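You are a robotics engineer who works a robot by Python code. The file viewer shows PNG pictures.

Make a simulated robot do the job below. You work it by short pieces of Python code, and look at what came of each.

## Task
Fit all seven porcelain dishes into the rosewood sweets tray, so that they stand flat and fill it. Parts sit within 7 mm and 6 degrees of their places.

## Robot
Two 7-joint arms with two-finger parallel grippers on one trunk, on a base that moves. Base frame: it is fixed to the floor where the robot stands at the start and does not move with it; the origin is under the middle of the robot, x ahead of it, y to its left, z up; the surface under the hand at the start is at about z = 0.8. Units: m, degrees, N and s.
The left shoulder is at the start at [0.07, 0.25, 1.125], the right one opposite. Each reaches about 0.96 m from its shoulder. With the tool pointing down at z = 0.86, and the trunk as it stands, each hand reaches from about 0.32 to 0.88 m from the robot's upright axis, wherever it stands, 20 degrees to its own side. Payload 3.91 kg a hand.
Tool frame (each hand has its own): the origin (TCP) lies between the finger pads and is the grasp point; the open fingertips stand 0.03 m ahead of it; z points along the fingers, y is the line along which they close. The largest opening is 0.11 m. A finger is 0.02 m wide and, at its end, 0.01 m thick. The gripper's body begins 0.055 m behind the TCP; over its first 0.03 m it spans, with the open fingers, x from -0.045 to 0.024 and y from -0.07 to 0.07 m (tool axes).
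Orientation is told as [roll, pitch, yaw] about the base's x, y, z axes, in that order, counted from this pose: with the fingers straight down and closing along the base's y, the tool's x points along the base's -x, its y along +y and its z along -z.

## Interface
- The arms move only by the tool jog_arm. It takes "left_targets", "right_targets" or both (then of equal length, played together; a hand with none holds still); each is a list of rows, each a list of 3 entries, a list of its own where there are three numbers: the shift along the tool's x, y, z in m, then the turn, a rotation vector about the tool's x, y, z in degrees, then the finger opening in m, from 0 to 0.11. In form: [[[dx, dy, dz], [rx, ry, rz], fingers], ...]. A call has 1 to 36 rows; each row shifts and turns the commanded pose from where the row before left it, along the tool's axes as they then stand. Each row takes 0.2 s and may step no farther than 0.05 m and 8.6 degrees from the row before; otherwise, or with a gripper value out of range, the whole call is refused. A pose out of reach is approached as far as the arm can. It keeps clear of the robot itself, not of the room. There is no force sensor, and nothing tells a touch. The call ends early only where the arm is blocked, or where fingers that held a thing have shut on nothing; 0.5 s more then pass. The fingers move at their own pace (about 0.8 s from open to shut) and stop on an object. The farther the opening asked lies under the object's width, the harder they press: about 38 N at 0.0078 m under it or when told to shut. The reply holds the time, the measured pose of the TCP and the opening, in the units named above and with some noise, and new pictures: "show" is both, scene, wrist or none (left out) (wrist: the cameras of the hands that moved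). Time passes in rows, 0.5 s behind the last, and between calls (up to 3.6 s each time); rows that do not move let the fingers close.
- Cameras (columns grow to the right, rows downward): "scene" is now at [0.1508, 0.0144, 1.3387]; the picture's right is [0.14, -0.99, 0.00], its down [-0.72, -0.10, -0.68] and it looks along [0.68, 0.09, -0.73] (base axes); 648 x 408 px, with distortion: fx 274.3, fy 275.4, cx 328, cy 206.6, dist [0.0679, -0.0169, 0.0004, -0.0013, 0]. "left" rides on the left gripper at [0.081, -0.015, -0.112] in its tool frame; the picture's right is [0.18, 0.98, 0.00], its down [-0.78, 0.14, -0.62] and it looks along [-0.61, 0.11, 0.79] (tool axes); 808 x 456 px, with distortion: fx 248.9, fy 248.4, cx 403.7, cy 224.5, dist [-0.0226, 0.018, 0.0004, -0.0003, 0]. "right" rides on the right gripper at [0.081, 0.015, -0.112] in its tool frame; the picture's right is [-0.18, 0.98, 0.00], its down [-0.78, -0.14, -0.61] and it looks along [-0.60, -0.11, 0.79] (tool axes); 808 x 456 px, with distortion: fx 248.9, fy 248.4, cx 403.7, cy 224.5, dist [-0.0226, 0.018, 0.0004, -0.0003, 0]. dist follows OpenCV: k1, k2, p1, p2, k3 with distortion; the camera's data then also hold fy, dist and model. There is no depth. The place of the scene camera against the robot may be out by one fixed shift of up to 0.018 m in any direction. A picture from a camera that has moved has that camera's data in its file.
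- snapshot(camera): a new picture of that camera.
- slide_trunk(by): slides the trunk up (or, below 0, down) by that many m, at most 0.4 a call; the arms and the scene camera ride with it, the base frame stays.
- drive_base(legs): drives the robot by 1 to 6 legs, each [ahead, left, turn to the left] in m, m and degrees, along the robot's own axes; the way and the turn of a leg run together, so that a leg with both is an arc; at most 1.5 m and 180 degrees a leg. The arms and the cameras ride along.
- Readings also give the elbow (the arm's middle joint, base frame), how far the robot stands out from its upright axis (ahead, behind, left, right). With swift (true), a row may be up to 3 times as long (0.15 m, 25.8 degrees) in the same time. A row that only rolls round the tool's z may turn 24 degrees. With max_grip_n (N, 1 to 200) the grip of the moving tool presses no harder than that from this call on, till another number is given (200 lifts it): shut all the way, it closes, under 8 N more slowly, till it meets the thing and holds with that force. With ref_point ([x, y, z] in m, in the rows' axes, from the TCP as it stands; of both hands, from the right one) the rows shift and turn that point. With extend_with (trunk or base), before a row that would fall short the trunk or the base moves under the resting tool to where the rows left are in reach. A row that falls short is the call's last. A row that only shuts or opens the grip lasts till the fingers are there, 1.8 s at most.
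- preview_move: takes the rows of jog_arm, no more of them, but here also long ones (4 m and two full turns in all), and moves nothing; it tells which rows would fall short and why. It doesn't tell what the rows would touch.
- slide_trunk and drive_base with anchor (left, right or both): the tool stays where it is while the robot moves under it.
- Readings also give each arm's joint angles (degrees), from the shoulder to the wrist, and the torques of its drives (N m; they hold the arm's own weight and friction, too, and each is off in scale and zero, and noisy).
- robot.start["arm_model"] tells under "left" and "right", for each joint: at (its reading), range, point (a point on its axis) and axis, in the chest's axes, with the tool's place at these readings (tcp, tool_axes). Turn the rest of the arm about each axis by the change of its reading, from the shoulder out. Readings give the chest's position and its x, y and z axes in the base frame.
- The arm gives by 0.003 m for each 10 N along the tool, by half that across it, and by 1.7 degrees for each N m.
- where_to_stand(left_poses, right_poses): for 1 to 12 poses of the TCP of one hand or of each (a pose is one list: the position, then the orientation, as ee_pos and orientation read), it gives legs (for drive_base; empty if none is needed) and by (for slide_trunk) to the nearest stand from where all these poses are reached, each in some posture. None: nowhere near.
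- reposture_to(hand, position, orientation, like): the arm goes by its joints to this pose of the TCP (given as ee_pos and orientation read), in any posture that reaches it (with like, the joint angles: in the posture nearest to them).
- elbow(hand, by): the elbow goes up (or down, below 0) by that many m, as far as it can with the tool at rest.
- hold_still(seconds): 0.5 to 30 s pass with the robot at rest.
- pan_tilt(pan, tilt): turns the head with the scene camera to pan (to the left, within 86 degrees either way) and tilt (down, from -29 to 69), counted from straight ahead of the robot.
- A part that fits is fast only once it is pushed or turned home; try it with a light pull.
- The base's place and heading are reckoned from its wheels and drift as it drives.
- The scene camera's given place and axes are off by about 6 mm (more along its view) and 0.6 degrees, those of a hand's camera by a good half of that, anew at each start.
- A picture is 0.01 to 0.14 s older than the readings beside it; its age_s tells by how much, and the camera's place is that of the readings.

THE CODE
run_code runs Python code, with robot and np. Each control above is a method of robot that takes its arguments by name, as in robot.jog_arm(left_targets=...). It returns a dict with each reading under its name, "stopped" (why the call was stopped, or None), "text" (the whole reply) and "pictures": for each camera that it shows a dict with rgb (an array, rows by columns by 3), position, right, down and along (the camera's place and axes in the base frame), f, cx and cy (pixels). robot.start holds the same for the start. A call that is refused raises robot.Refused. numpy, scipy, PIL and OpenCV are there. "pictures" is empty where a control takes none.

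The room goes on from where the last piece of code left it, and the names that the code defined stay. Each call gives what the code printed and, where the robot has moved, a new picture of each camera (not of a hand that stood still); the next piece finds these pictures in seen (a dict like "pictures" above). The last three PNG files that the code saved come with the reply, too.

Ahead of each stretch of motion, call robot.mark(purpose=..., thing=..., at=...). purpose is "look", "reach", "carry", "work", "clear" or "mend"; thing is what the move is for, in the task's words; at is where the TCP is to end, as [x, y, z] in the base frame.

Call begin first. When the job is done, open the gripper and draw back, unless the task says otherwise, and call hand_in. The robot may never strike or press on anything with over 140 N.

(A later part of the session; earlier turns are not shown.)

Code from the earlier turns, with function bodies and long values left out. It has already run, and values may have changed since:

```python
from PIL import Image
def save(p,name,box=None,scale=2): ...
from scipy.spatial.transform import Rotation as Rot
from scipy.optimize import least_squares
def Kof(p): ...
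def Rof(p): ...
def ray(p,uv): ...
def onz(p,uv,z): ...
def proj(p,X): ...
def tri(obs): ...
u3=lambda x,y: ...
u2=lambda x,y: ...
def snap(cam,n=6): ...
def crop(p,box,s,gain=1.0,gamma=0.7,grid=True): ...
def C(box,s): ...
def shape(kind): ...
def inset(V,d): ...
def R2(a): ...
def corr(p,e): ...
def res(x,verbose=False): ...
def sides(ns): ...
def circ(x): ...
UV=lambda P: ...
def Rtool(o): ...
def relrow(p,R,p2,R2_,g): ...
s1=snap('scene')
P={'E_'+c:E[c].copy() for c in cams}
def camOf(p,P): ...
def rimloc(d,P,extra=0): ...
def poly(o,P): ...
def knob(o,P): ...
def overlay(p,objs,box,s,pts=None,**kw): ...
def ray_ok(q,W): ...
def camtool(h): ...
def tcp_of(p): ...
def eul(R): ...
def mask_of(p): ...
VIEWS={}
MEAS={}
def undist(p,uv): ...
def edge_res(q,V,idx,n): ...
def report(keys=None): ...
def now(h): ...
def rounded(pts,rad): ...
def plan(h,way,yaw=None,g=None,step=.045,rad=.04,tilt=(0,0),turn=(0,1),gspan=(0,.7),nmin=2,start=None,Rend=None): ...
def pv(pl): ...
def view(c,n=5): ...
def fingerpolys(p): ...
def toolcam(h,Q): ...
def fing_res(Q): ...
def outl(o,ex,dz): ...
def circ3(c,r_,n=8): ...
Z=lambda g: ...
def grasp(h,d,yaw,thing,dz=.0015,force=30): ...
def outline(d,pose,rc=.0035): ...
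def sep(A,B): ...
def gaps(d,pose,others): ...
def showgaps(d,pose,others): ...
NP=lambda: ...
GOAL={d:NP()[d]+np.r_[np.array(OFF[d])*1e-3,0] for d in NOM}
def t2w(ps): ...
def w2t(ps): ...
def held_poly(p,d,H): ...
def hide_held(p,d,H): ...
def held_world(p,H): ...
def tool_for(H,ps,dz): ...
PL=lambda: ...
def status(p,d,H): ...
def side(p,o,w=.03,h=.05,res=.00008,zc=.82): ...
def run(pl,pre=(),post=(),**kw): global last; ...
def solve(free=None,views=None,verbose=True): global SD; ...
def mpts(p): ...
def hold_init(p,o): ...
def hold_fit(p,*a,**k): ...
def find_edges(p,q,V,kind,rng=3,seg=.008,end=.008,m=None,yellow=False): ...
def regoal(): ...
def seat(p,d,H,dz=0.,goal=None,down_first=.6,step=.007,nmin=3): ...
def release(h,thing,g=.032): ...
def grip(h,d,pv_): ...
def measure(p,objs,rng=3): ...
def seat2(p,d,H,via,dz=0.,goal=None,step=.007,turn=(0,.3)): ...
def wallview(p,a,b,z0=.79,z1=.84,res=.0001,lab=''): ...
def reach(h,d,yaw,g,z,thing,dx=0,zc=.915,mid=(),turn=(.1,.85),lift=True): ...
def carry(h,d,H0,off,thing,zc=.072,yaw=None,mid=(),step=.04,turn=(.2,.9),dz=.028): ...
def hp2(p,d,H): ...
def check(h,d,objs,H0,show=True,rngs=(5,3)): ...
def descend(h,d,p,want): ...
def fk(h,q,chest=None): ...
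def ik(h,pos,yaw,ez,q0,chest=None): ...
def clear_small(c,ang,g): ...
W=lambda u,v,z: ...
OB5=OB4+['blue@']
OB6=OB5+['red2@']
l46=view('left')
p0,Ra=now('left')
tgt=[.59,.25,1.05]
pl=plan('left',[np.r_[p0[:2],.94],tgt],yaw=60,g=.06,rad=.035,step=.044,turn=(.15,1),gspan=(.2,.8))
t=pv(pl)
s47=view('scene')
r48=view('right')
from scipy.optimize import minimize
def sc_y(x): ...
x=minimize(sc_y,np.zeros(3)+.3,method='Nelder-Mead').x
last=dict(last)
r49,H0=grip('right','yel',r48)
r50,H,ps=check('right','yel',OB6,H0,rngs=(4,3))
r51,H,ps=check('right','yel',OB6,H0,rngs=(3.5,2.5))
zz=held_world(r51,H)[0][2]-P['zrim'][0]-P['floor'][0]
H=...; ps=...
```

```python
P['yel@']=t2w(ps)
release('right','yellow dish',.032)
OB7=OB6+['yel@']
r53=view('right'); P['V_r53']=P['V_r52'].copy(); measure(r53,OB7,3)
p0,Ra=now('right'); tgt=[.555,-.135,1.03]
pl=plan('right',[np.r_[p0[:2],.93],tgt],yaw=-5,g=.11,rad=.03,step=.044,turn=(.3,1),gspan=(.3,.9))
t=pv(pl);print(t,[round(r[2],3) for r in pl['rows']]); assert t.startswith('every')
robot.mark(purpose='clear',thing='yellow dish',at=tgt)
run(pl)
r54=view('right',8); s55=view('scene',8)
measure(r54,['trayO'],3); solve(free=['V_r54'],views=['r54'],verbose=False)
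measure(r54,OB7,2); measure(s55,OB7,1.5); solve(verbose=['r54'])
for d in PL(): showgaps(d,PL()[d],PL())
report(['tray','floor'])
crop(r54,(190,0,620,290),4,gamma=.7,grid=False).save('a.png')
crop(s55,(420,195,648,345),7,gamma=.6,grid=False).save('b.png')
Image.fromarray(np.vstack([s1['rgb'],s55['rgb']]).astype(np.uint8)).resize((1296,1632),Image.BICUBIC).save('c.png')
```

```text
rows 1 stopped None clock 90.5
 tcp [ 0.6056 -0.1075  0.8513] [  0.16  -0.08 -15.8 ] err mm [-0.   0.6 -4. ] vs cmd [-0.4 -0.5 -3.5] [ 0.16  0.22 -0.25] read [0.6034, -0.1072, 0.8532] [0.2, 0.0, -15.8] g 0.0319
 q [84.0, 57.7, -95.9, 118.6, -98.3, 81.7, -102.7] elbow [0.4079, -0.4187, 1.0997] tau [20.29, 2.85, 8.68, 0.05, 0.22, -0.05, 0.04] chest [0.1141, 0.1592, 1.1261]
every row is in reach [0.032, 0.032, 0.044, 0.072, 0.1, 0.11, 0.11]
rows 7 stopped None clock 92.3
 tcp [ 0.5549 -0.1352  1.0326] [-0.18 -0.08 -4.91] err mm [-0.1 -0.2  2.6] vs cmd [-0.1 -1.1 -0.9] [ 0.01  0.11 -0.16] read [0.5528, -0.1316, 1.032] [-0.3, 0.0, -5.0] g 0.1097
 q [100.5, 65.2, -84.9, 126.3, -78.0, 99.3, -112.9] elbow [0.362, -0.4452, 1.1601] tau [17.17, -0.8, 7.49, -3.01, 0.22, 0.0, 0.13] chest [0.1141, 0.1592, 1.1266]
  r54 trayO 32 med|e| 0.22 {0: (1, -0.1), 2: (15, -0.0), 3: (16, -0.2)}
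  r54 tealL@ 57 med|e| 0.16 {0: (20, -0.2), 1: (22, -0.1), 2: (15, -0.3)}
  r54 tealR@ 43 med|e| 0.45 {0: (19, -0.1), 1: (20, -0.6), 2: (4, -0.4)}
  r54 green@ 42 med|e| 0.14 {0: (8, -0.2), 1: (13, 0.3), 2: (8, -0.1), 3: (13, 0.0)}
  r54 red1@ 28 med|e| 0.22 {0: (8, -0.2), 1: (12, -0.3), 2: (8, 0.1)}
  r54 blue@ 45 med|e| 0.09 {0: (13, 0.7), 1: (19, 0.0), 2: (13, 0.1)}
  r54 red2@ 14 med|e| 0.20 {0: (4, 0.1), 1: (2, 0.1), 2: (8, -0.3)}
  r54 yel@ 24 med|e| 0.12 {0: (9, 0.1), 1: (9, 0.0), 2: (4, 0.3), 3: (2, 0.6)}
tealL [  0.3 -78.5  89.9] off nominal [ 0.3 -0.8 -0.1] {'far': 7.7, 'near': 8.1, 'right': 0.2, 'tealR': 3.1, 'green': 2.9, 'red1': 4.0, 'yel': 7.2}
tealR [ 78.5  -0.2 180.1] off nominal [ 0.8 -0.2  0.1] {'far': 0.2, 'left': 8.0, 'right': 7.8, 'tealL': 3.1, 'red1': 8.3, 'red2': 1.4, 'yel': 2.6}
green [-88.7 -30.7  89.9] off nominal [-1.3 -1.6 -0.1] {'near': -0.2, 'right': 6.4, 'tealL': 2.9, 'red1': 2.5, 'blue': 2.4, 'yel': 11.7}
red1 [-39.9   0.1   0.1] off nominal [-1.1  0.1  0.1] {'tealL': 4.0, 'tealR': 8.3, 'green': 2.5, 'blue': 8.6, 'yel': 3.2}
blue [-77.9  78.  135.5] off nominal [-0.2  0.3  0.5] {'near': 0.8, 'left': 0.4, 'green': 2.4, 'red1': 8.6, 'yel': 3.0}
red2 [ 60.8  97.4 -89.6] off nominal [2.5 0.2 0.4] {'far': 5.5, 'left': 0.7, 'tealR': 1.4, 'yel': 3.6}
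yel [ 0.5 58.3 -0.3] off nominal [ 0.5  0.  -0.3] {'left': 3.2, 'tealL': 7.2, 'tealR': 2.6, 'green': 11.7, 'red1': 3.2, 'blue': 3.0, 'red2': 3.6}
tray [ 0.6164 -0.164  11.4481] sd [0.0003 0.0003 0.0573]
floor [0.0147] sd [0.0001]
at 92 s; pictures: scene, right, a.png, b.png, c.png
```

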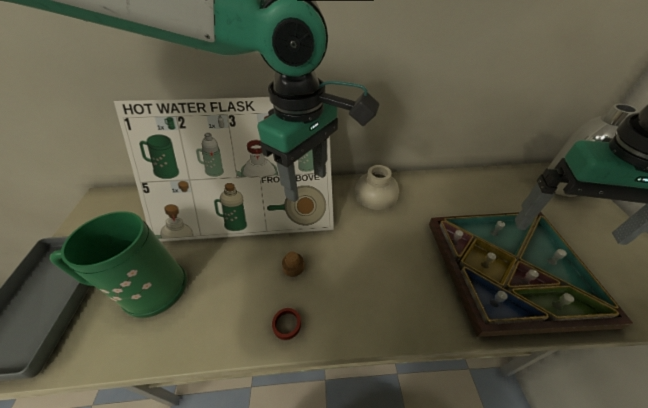

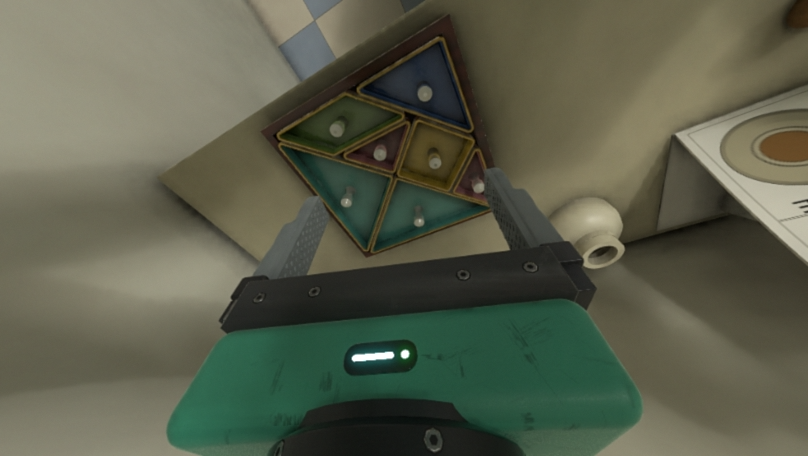

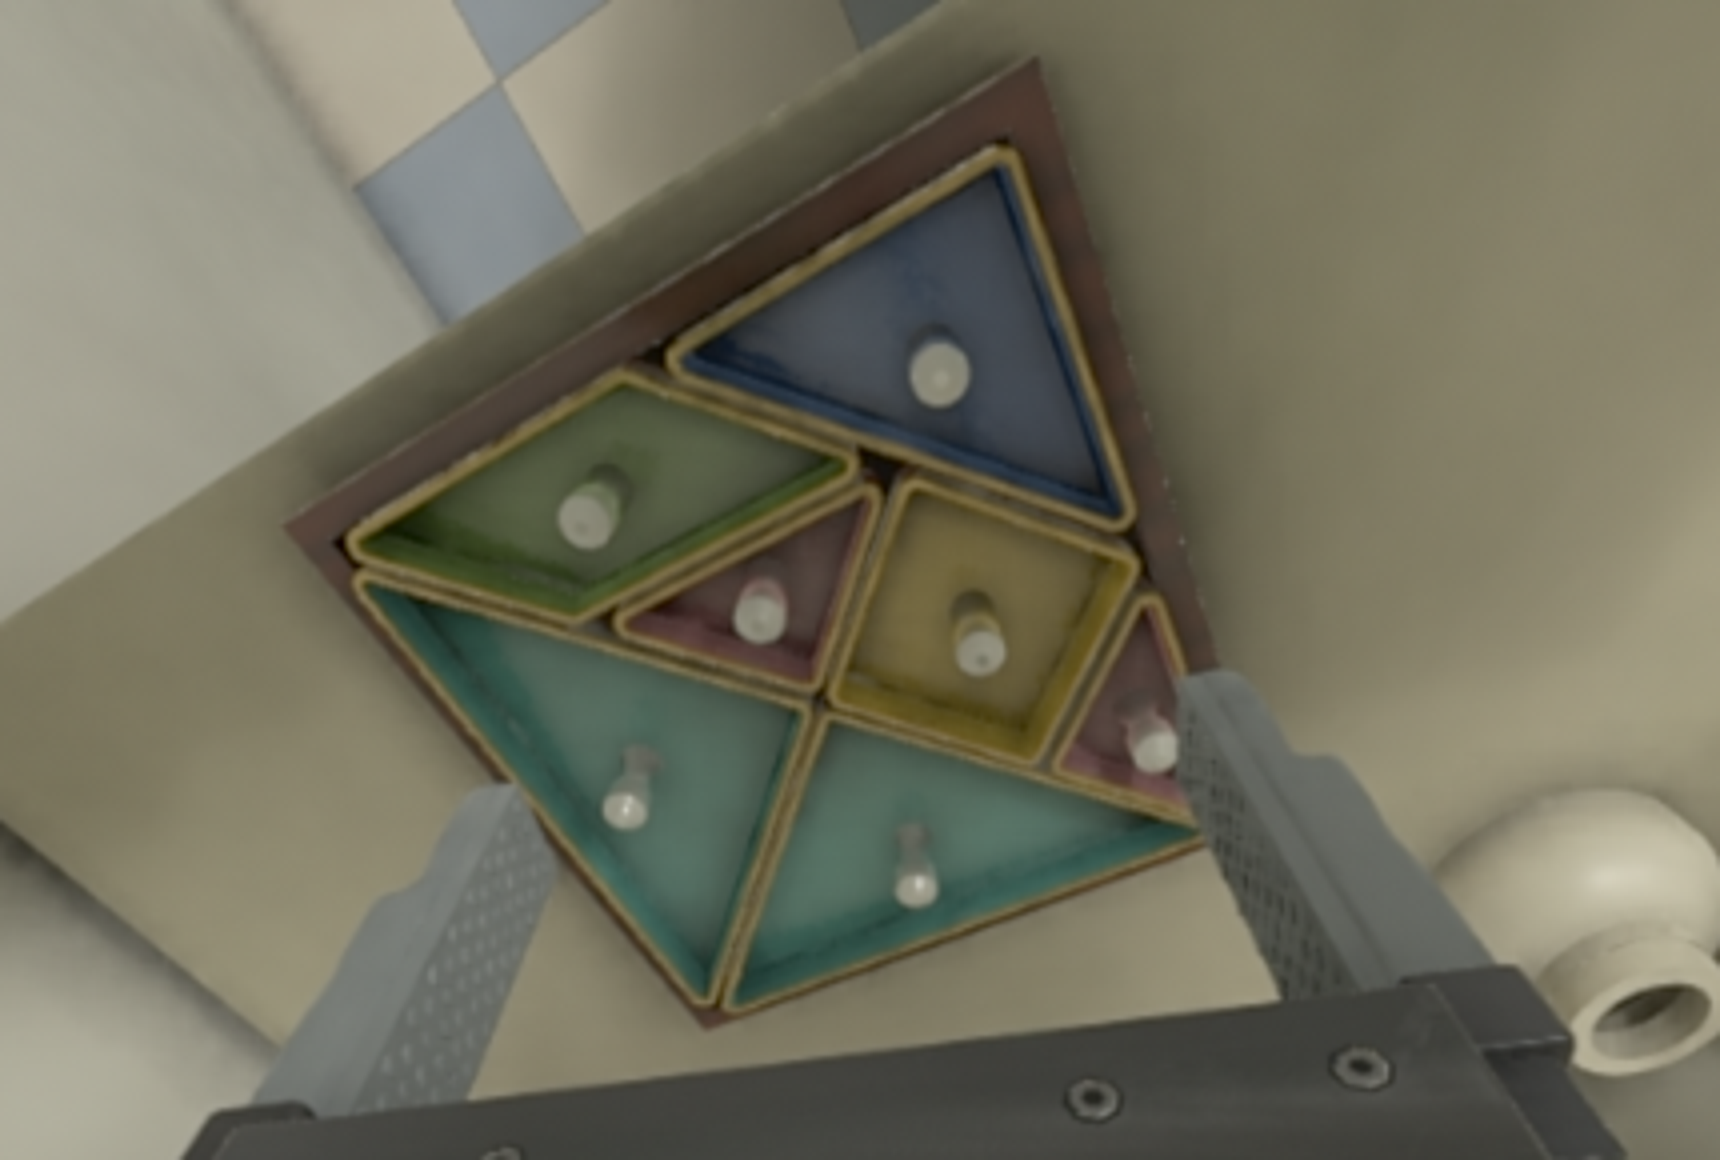

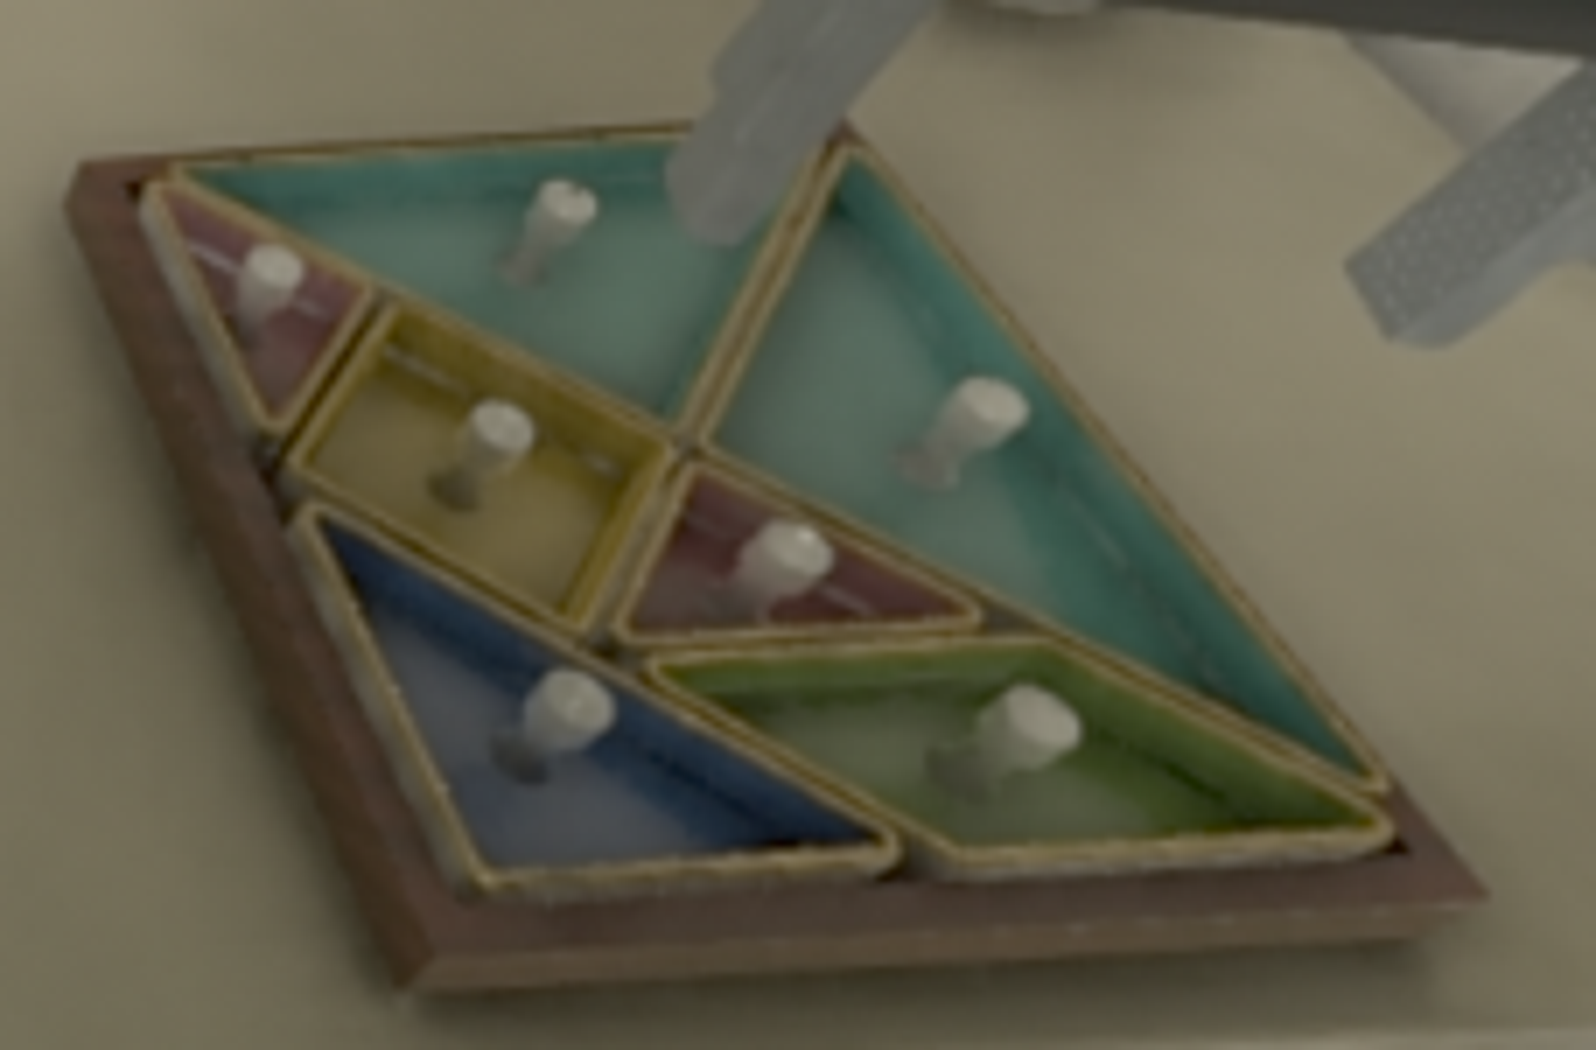

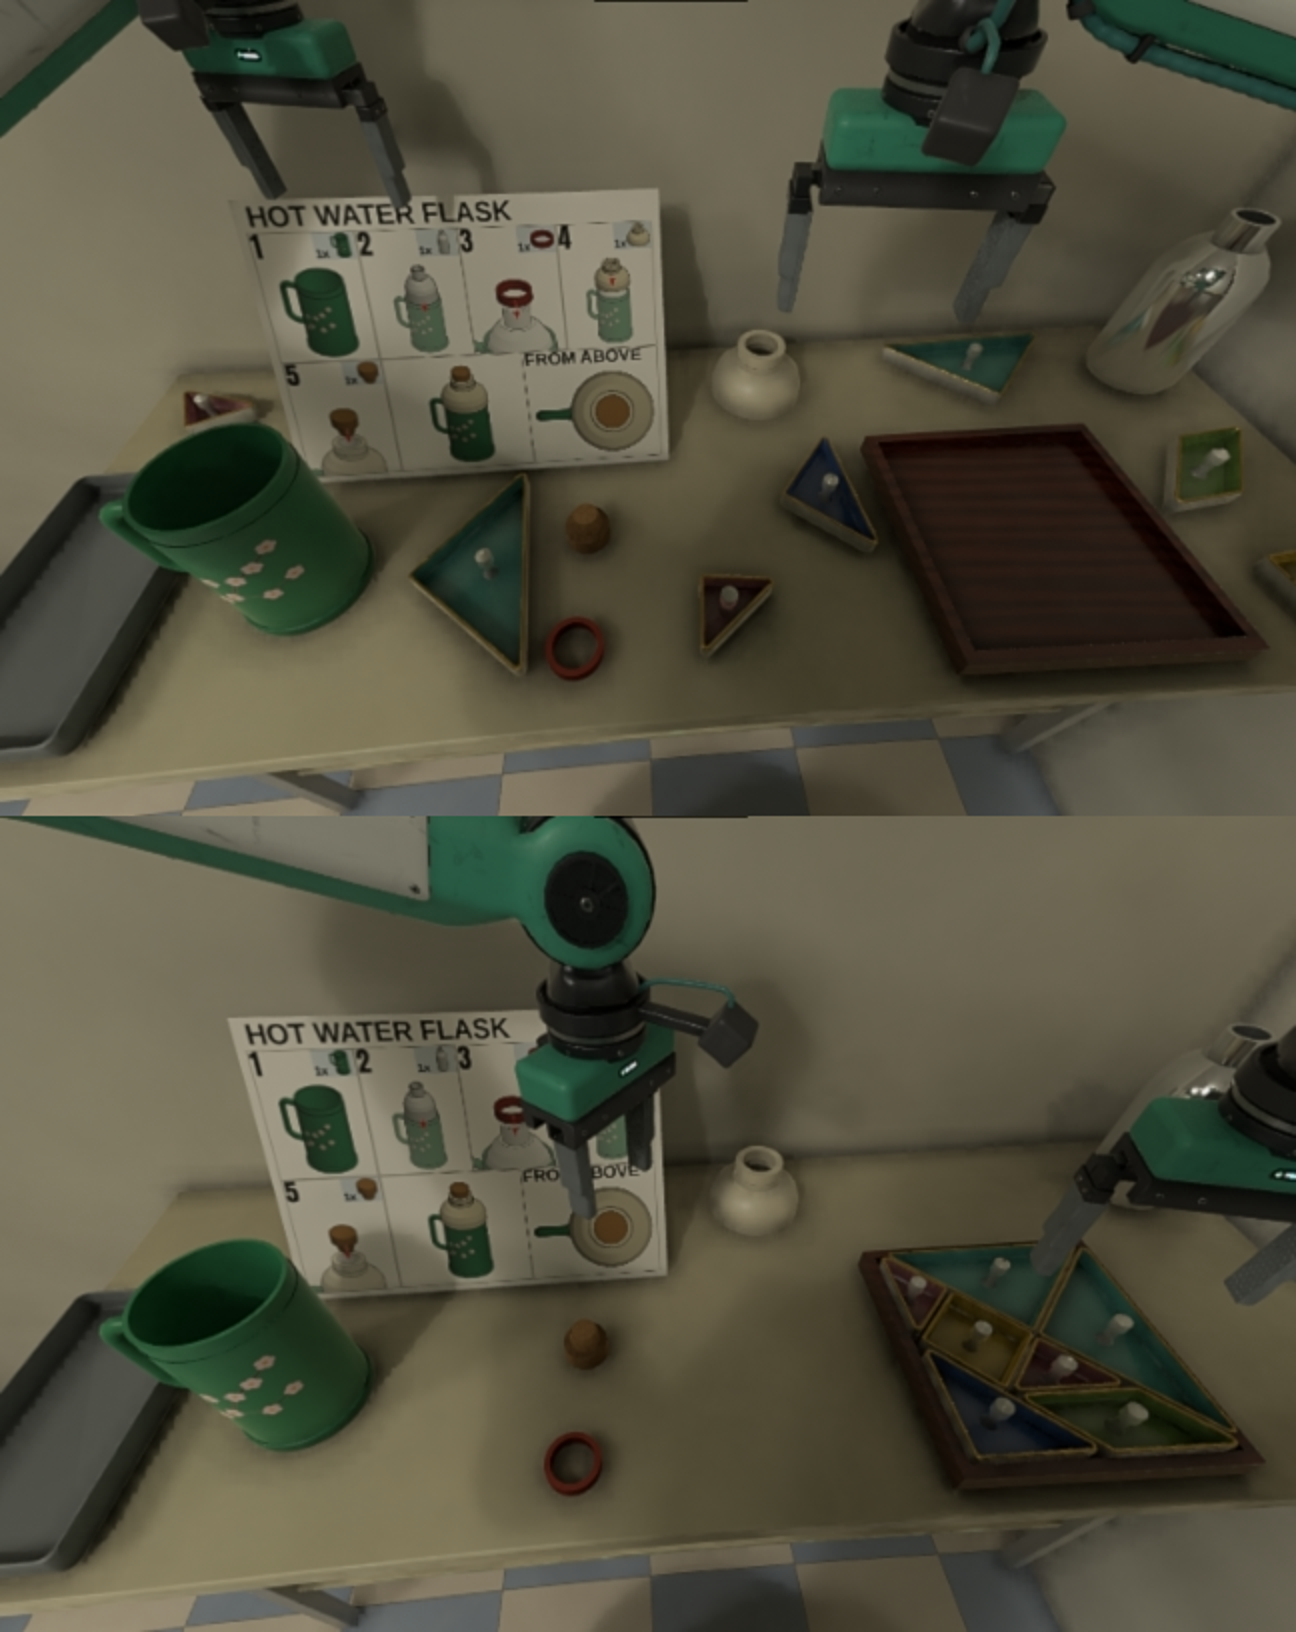

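```python
for o in OB7[2:]:
    V=poly(o,P);c=V.mean(0); ks=[k for k in MEAS if k[1]==o and int(k[0][1:])>=46]
    dat=[(camOf(VIEWS[k[0]],P),MEAS[k][0],undist(VIEWS[k[0]],MEAS[k][1])) for k in ks]
    def f(x):
        W_=(V-c)@Rot.from_rotvec(x[3:],degrees=True).as_matrix().T+c+x[:3]*1e-3
        return np.concatenate([edge_res(q,W_,i,n) for q,i,n in dat])
    s=least_squares(f,np.full(6,.1),loss='cauchy',f_scale=.4); print(o,'height off mm %.1f'%s.x[2],'tilt deg %.1f'%np.hypot(*s.x[3:5]),len(ks),'views')
```

```text
tealL@ height off mm -0.9 tilt deg 0.3 7 views
tealR@ height off mm -0.8 tilt deg 0.9 5 views
green@ height off mm -0.1 tilt deg 0.2 8 views
red1@ height off mm 0.2 tilt deg 1.2 7 views
blue@ height off mm -0.0 tilt deg 0.2 8 views
red2@ height off mm 0.1 tilt deg 0.4 8 views
yel@ height off mm 1.8 tilt deg 0.9 3 views
at 92 s; pictures: none, as the robot has not moved
```

```python
for o in('yel','green','blue'):
    V=poly(o,P);c=V.mean(0); ks=[k for k in MEAS if k[1]==o]
    dat=[(camOf(VIEWS[k[0]],P),MEAS[k][0],undist(VIEWS[k[0]],MEAS[k][1])) for k in ks]
    s=least_squares(f,np.full(6,.1),loss='cauchy',f_scale=.4); print(o,'on table: height off mm %.1f'%s.x[2],'tilt %.1f'%np.hypot(*s.x[3:5]),len(ks))
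Image.fromarray(np.hstack([side(s55,o,zc=.84) for o in('red2@','yel@','red1@','blue@','green@')])).save('a.png')
overlay(r53,OB7,(280,110,560,280),6,gamma=.6).save('b.png')
```

```text
yel on table: height off mm 0.2 tilt 0.7 15
green on table: height off mm -0.1 tilt 0.3 10
blue on table: height off mm -0.0 tilt 0.1 22
at 92 s; pictures: a.png, b.png
```

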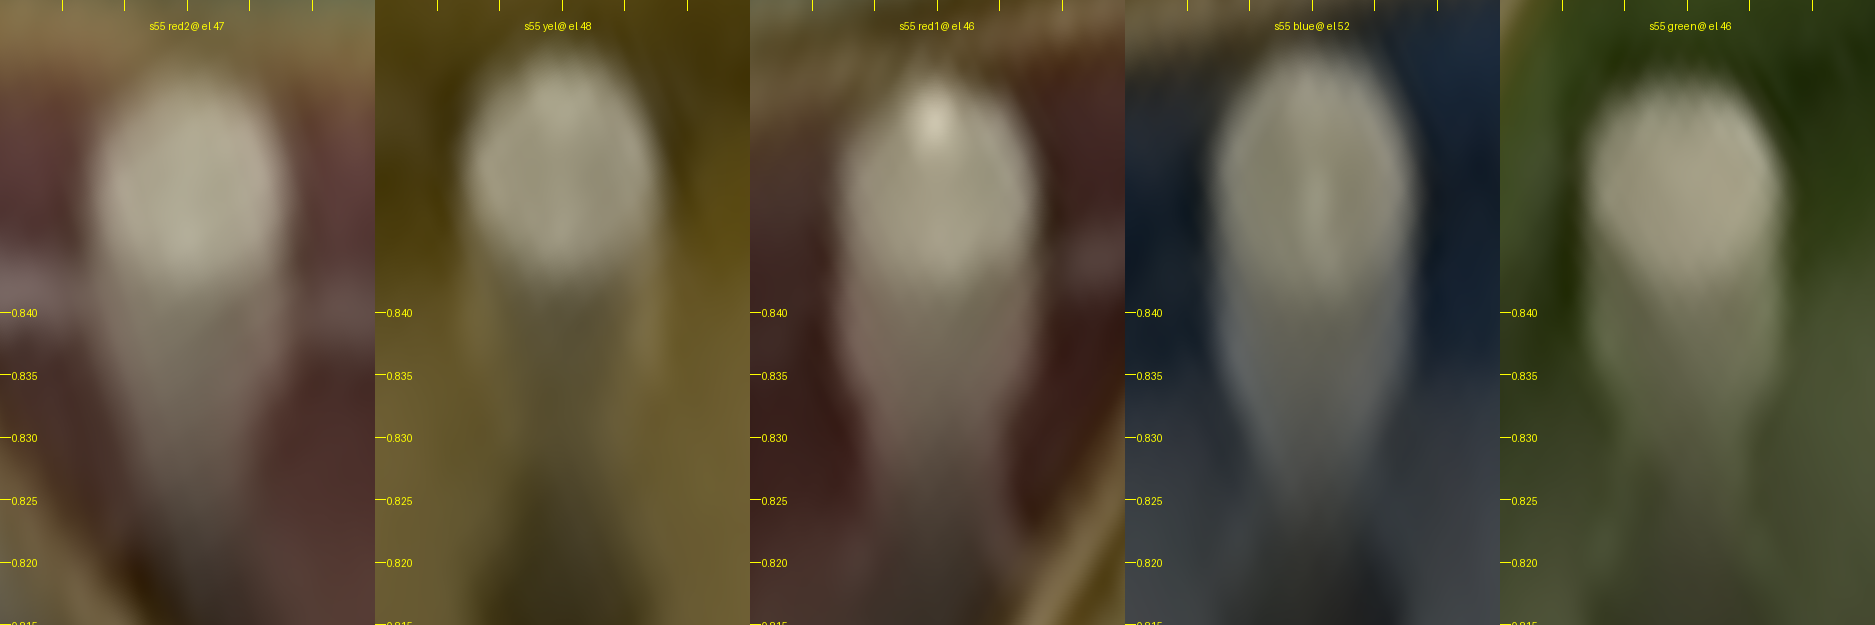

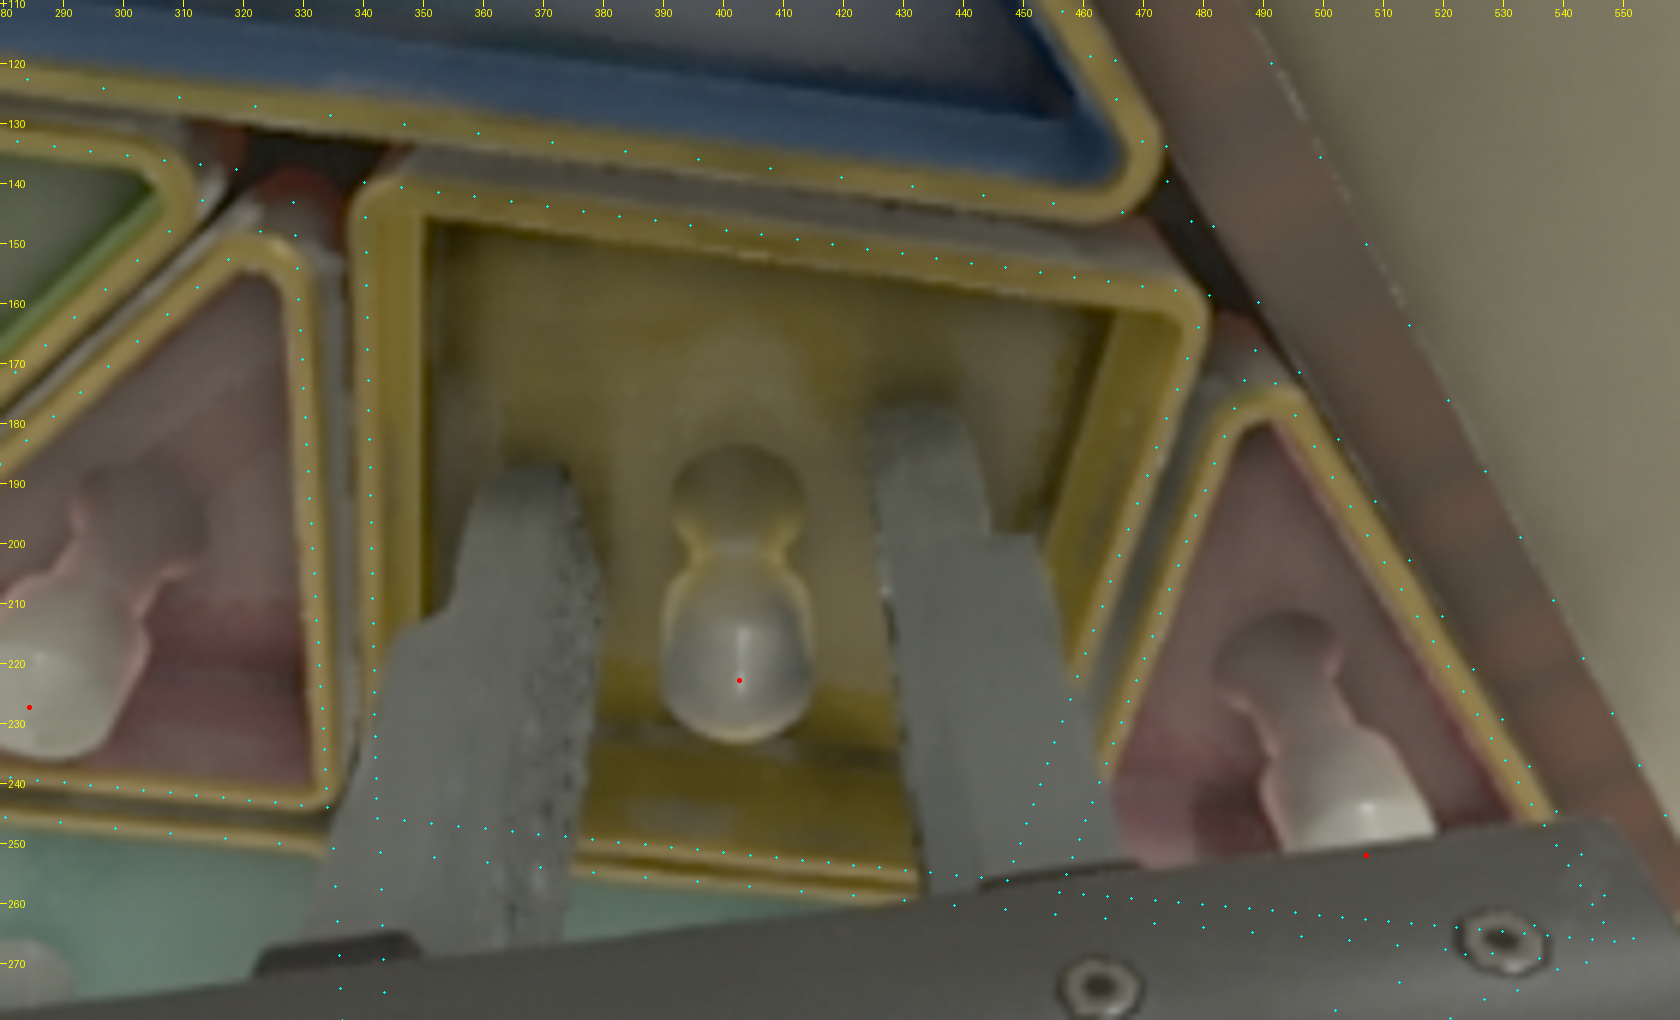

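Request:
hand_in()

```text
Handed in.
```

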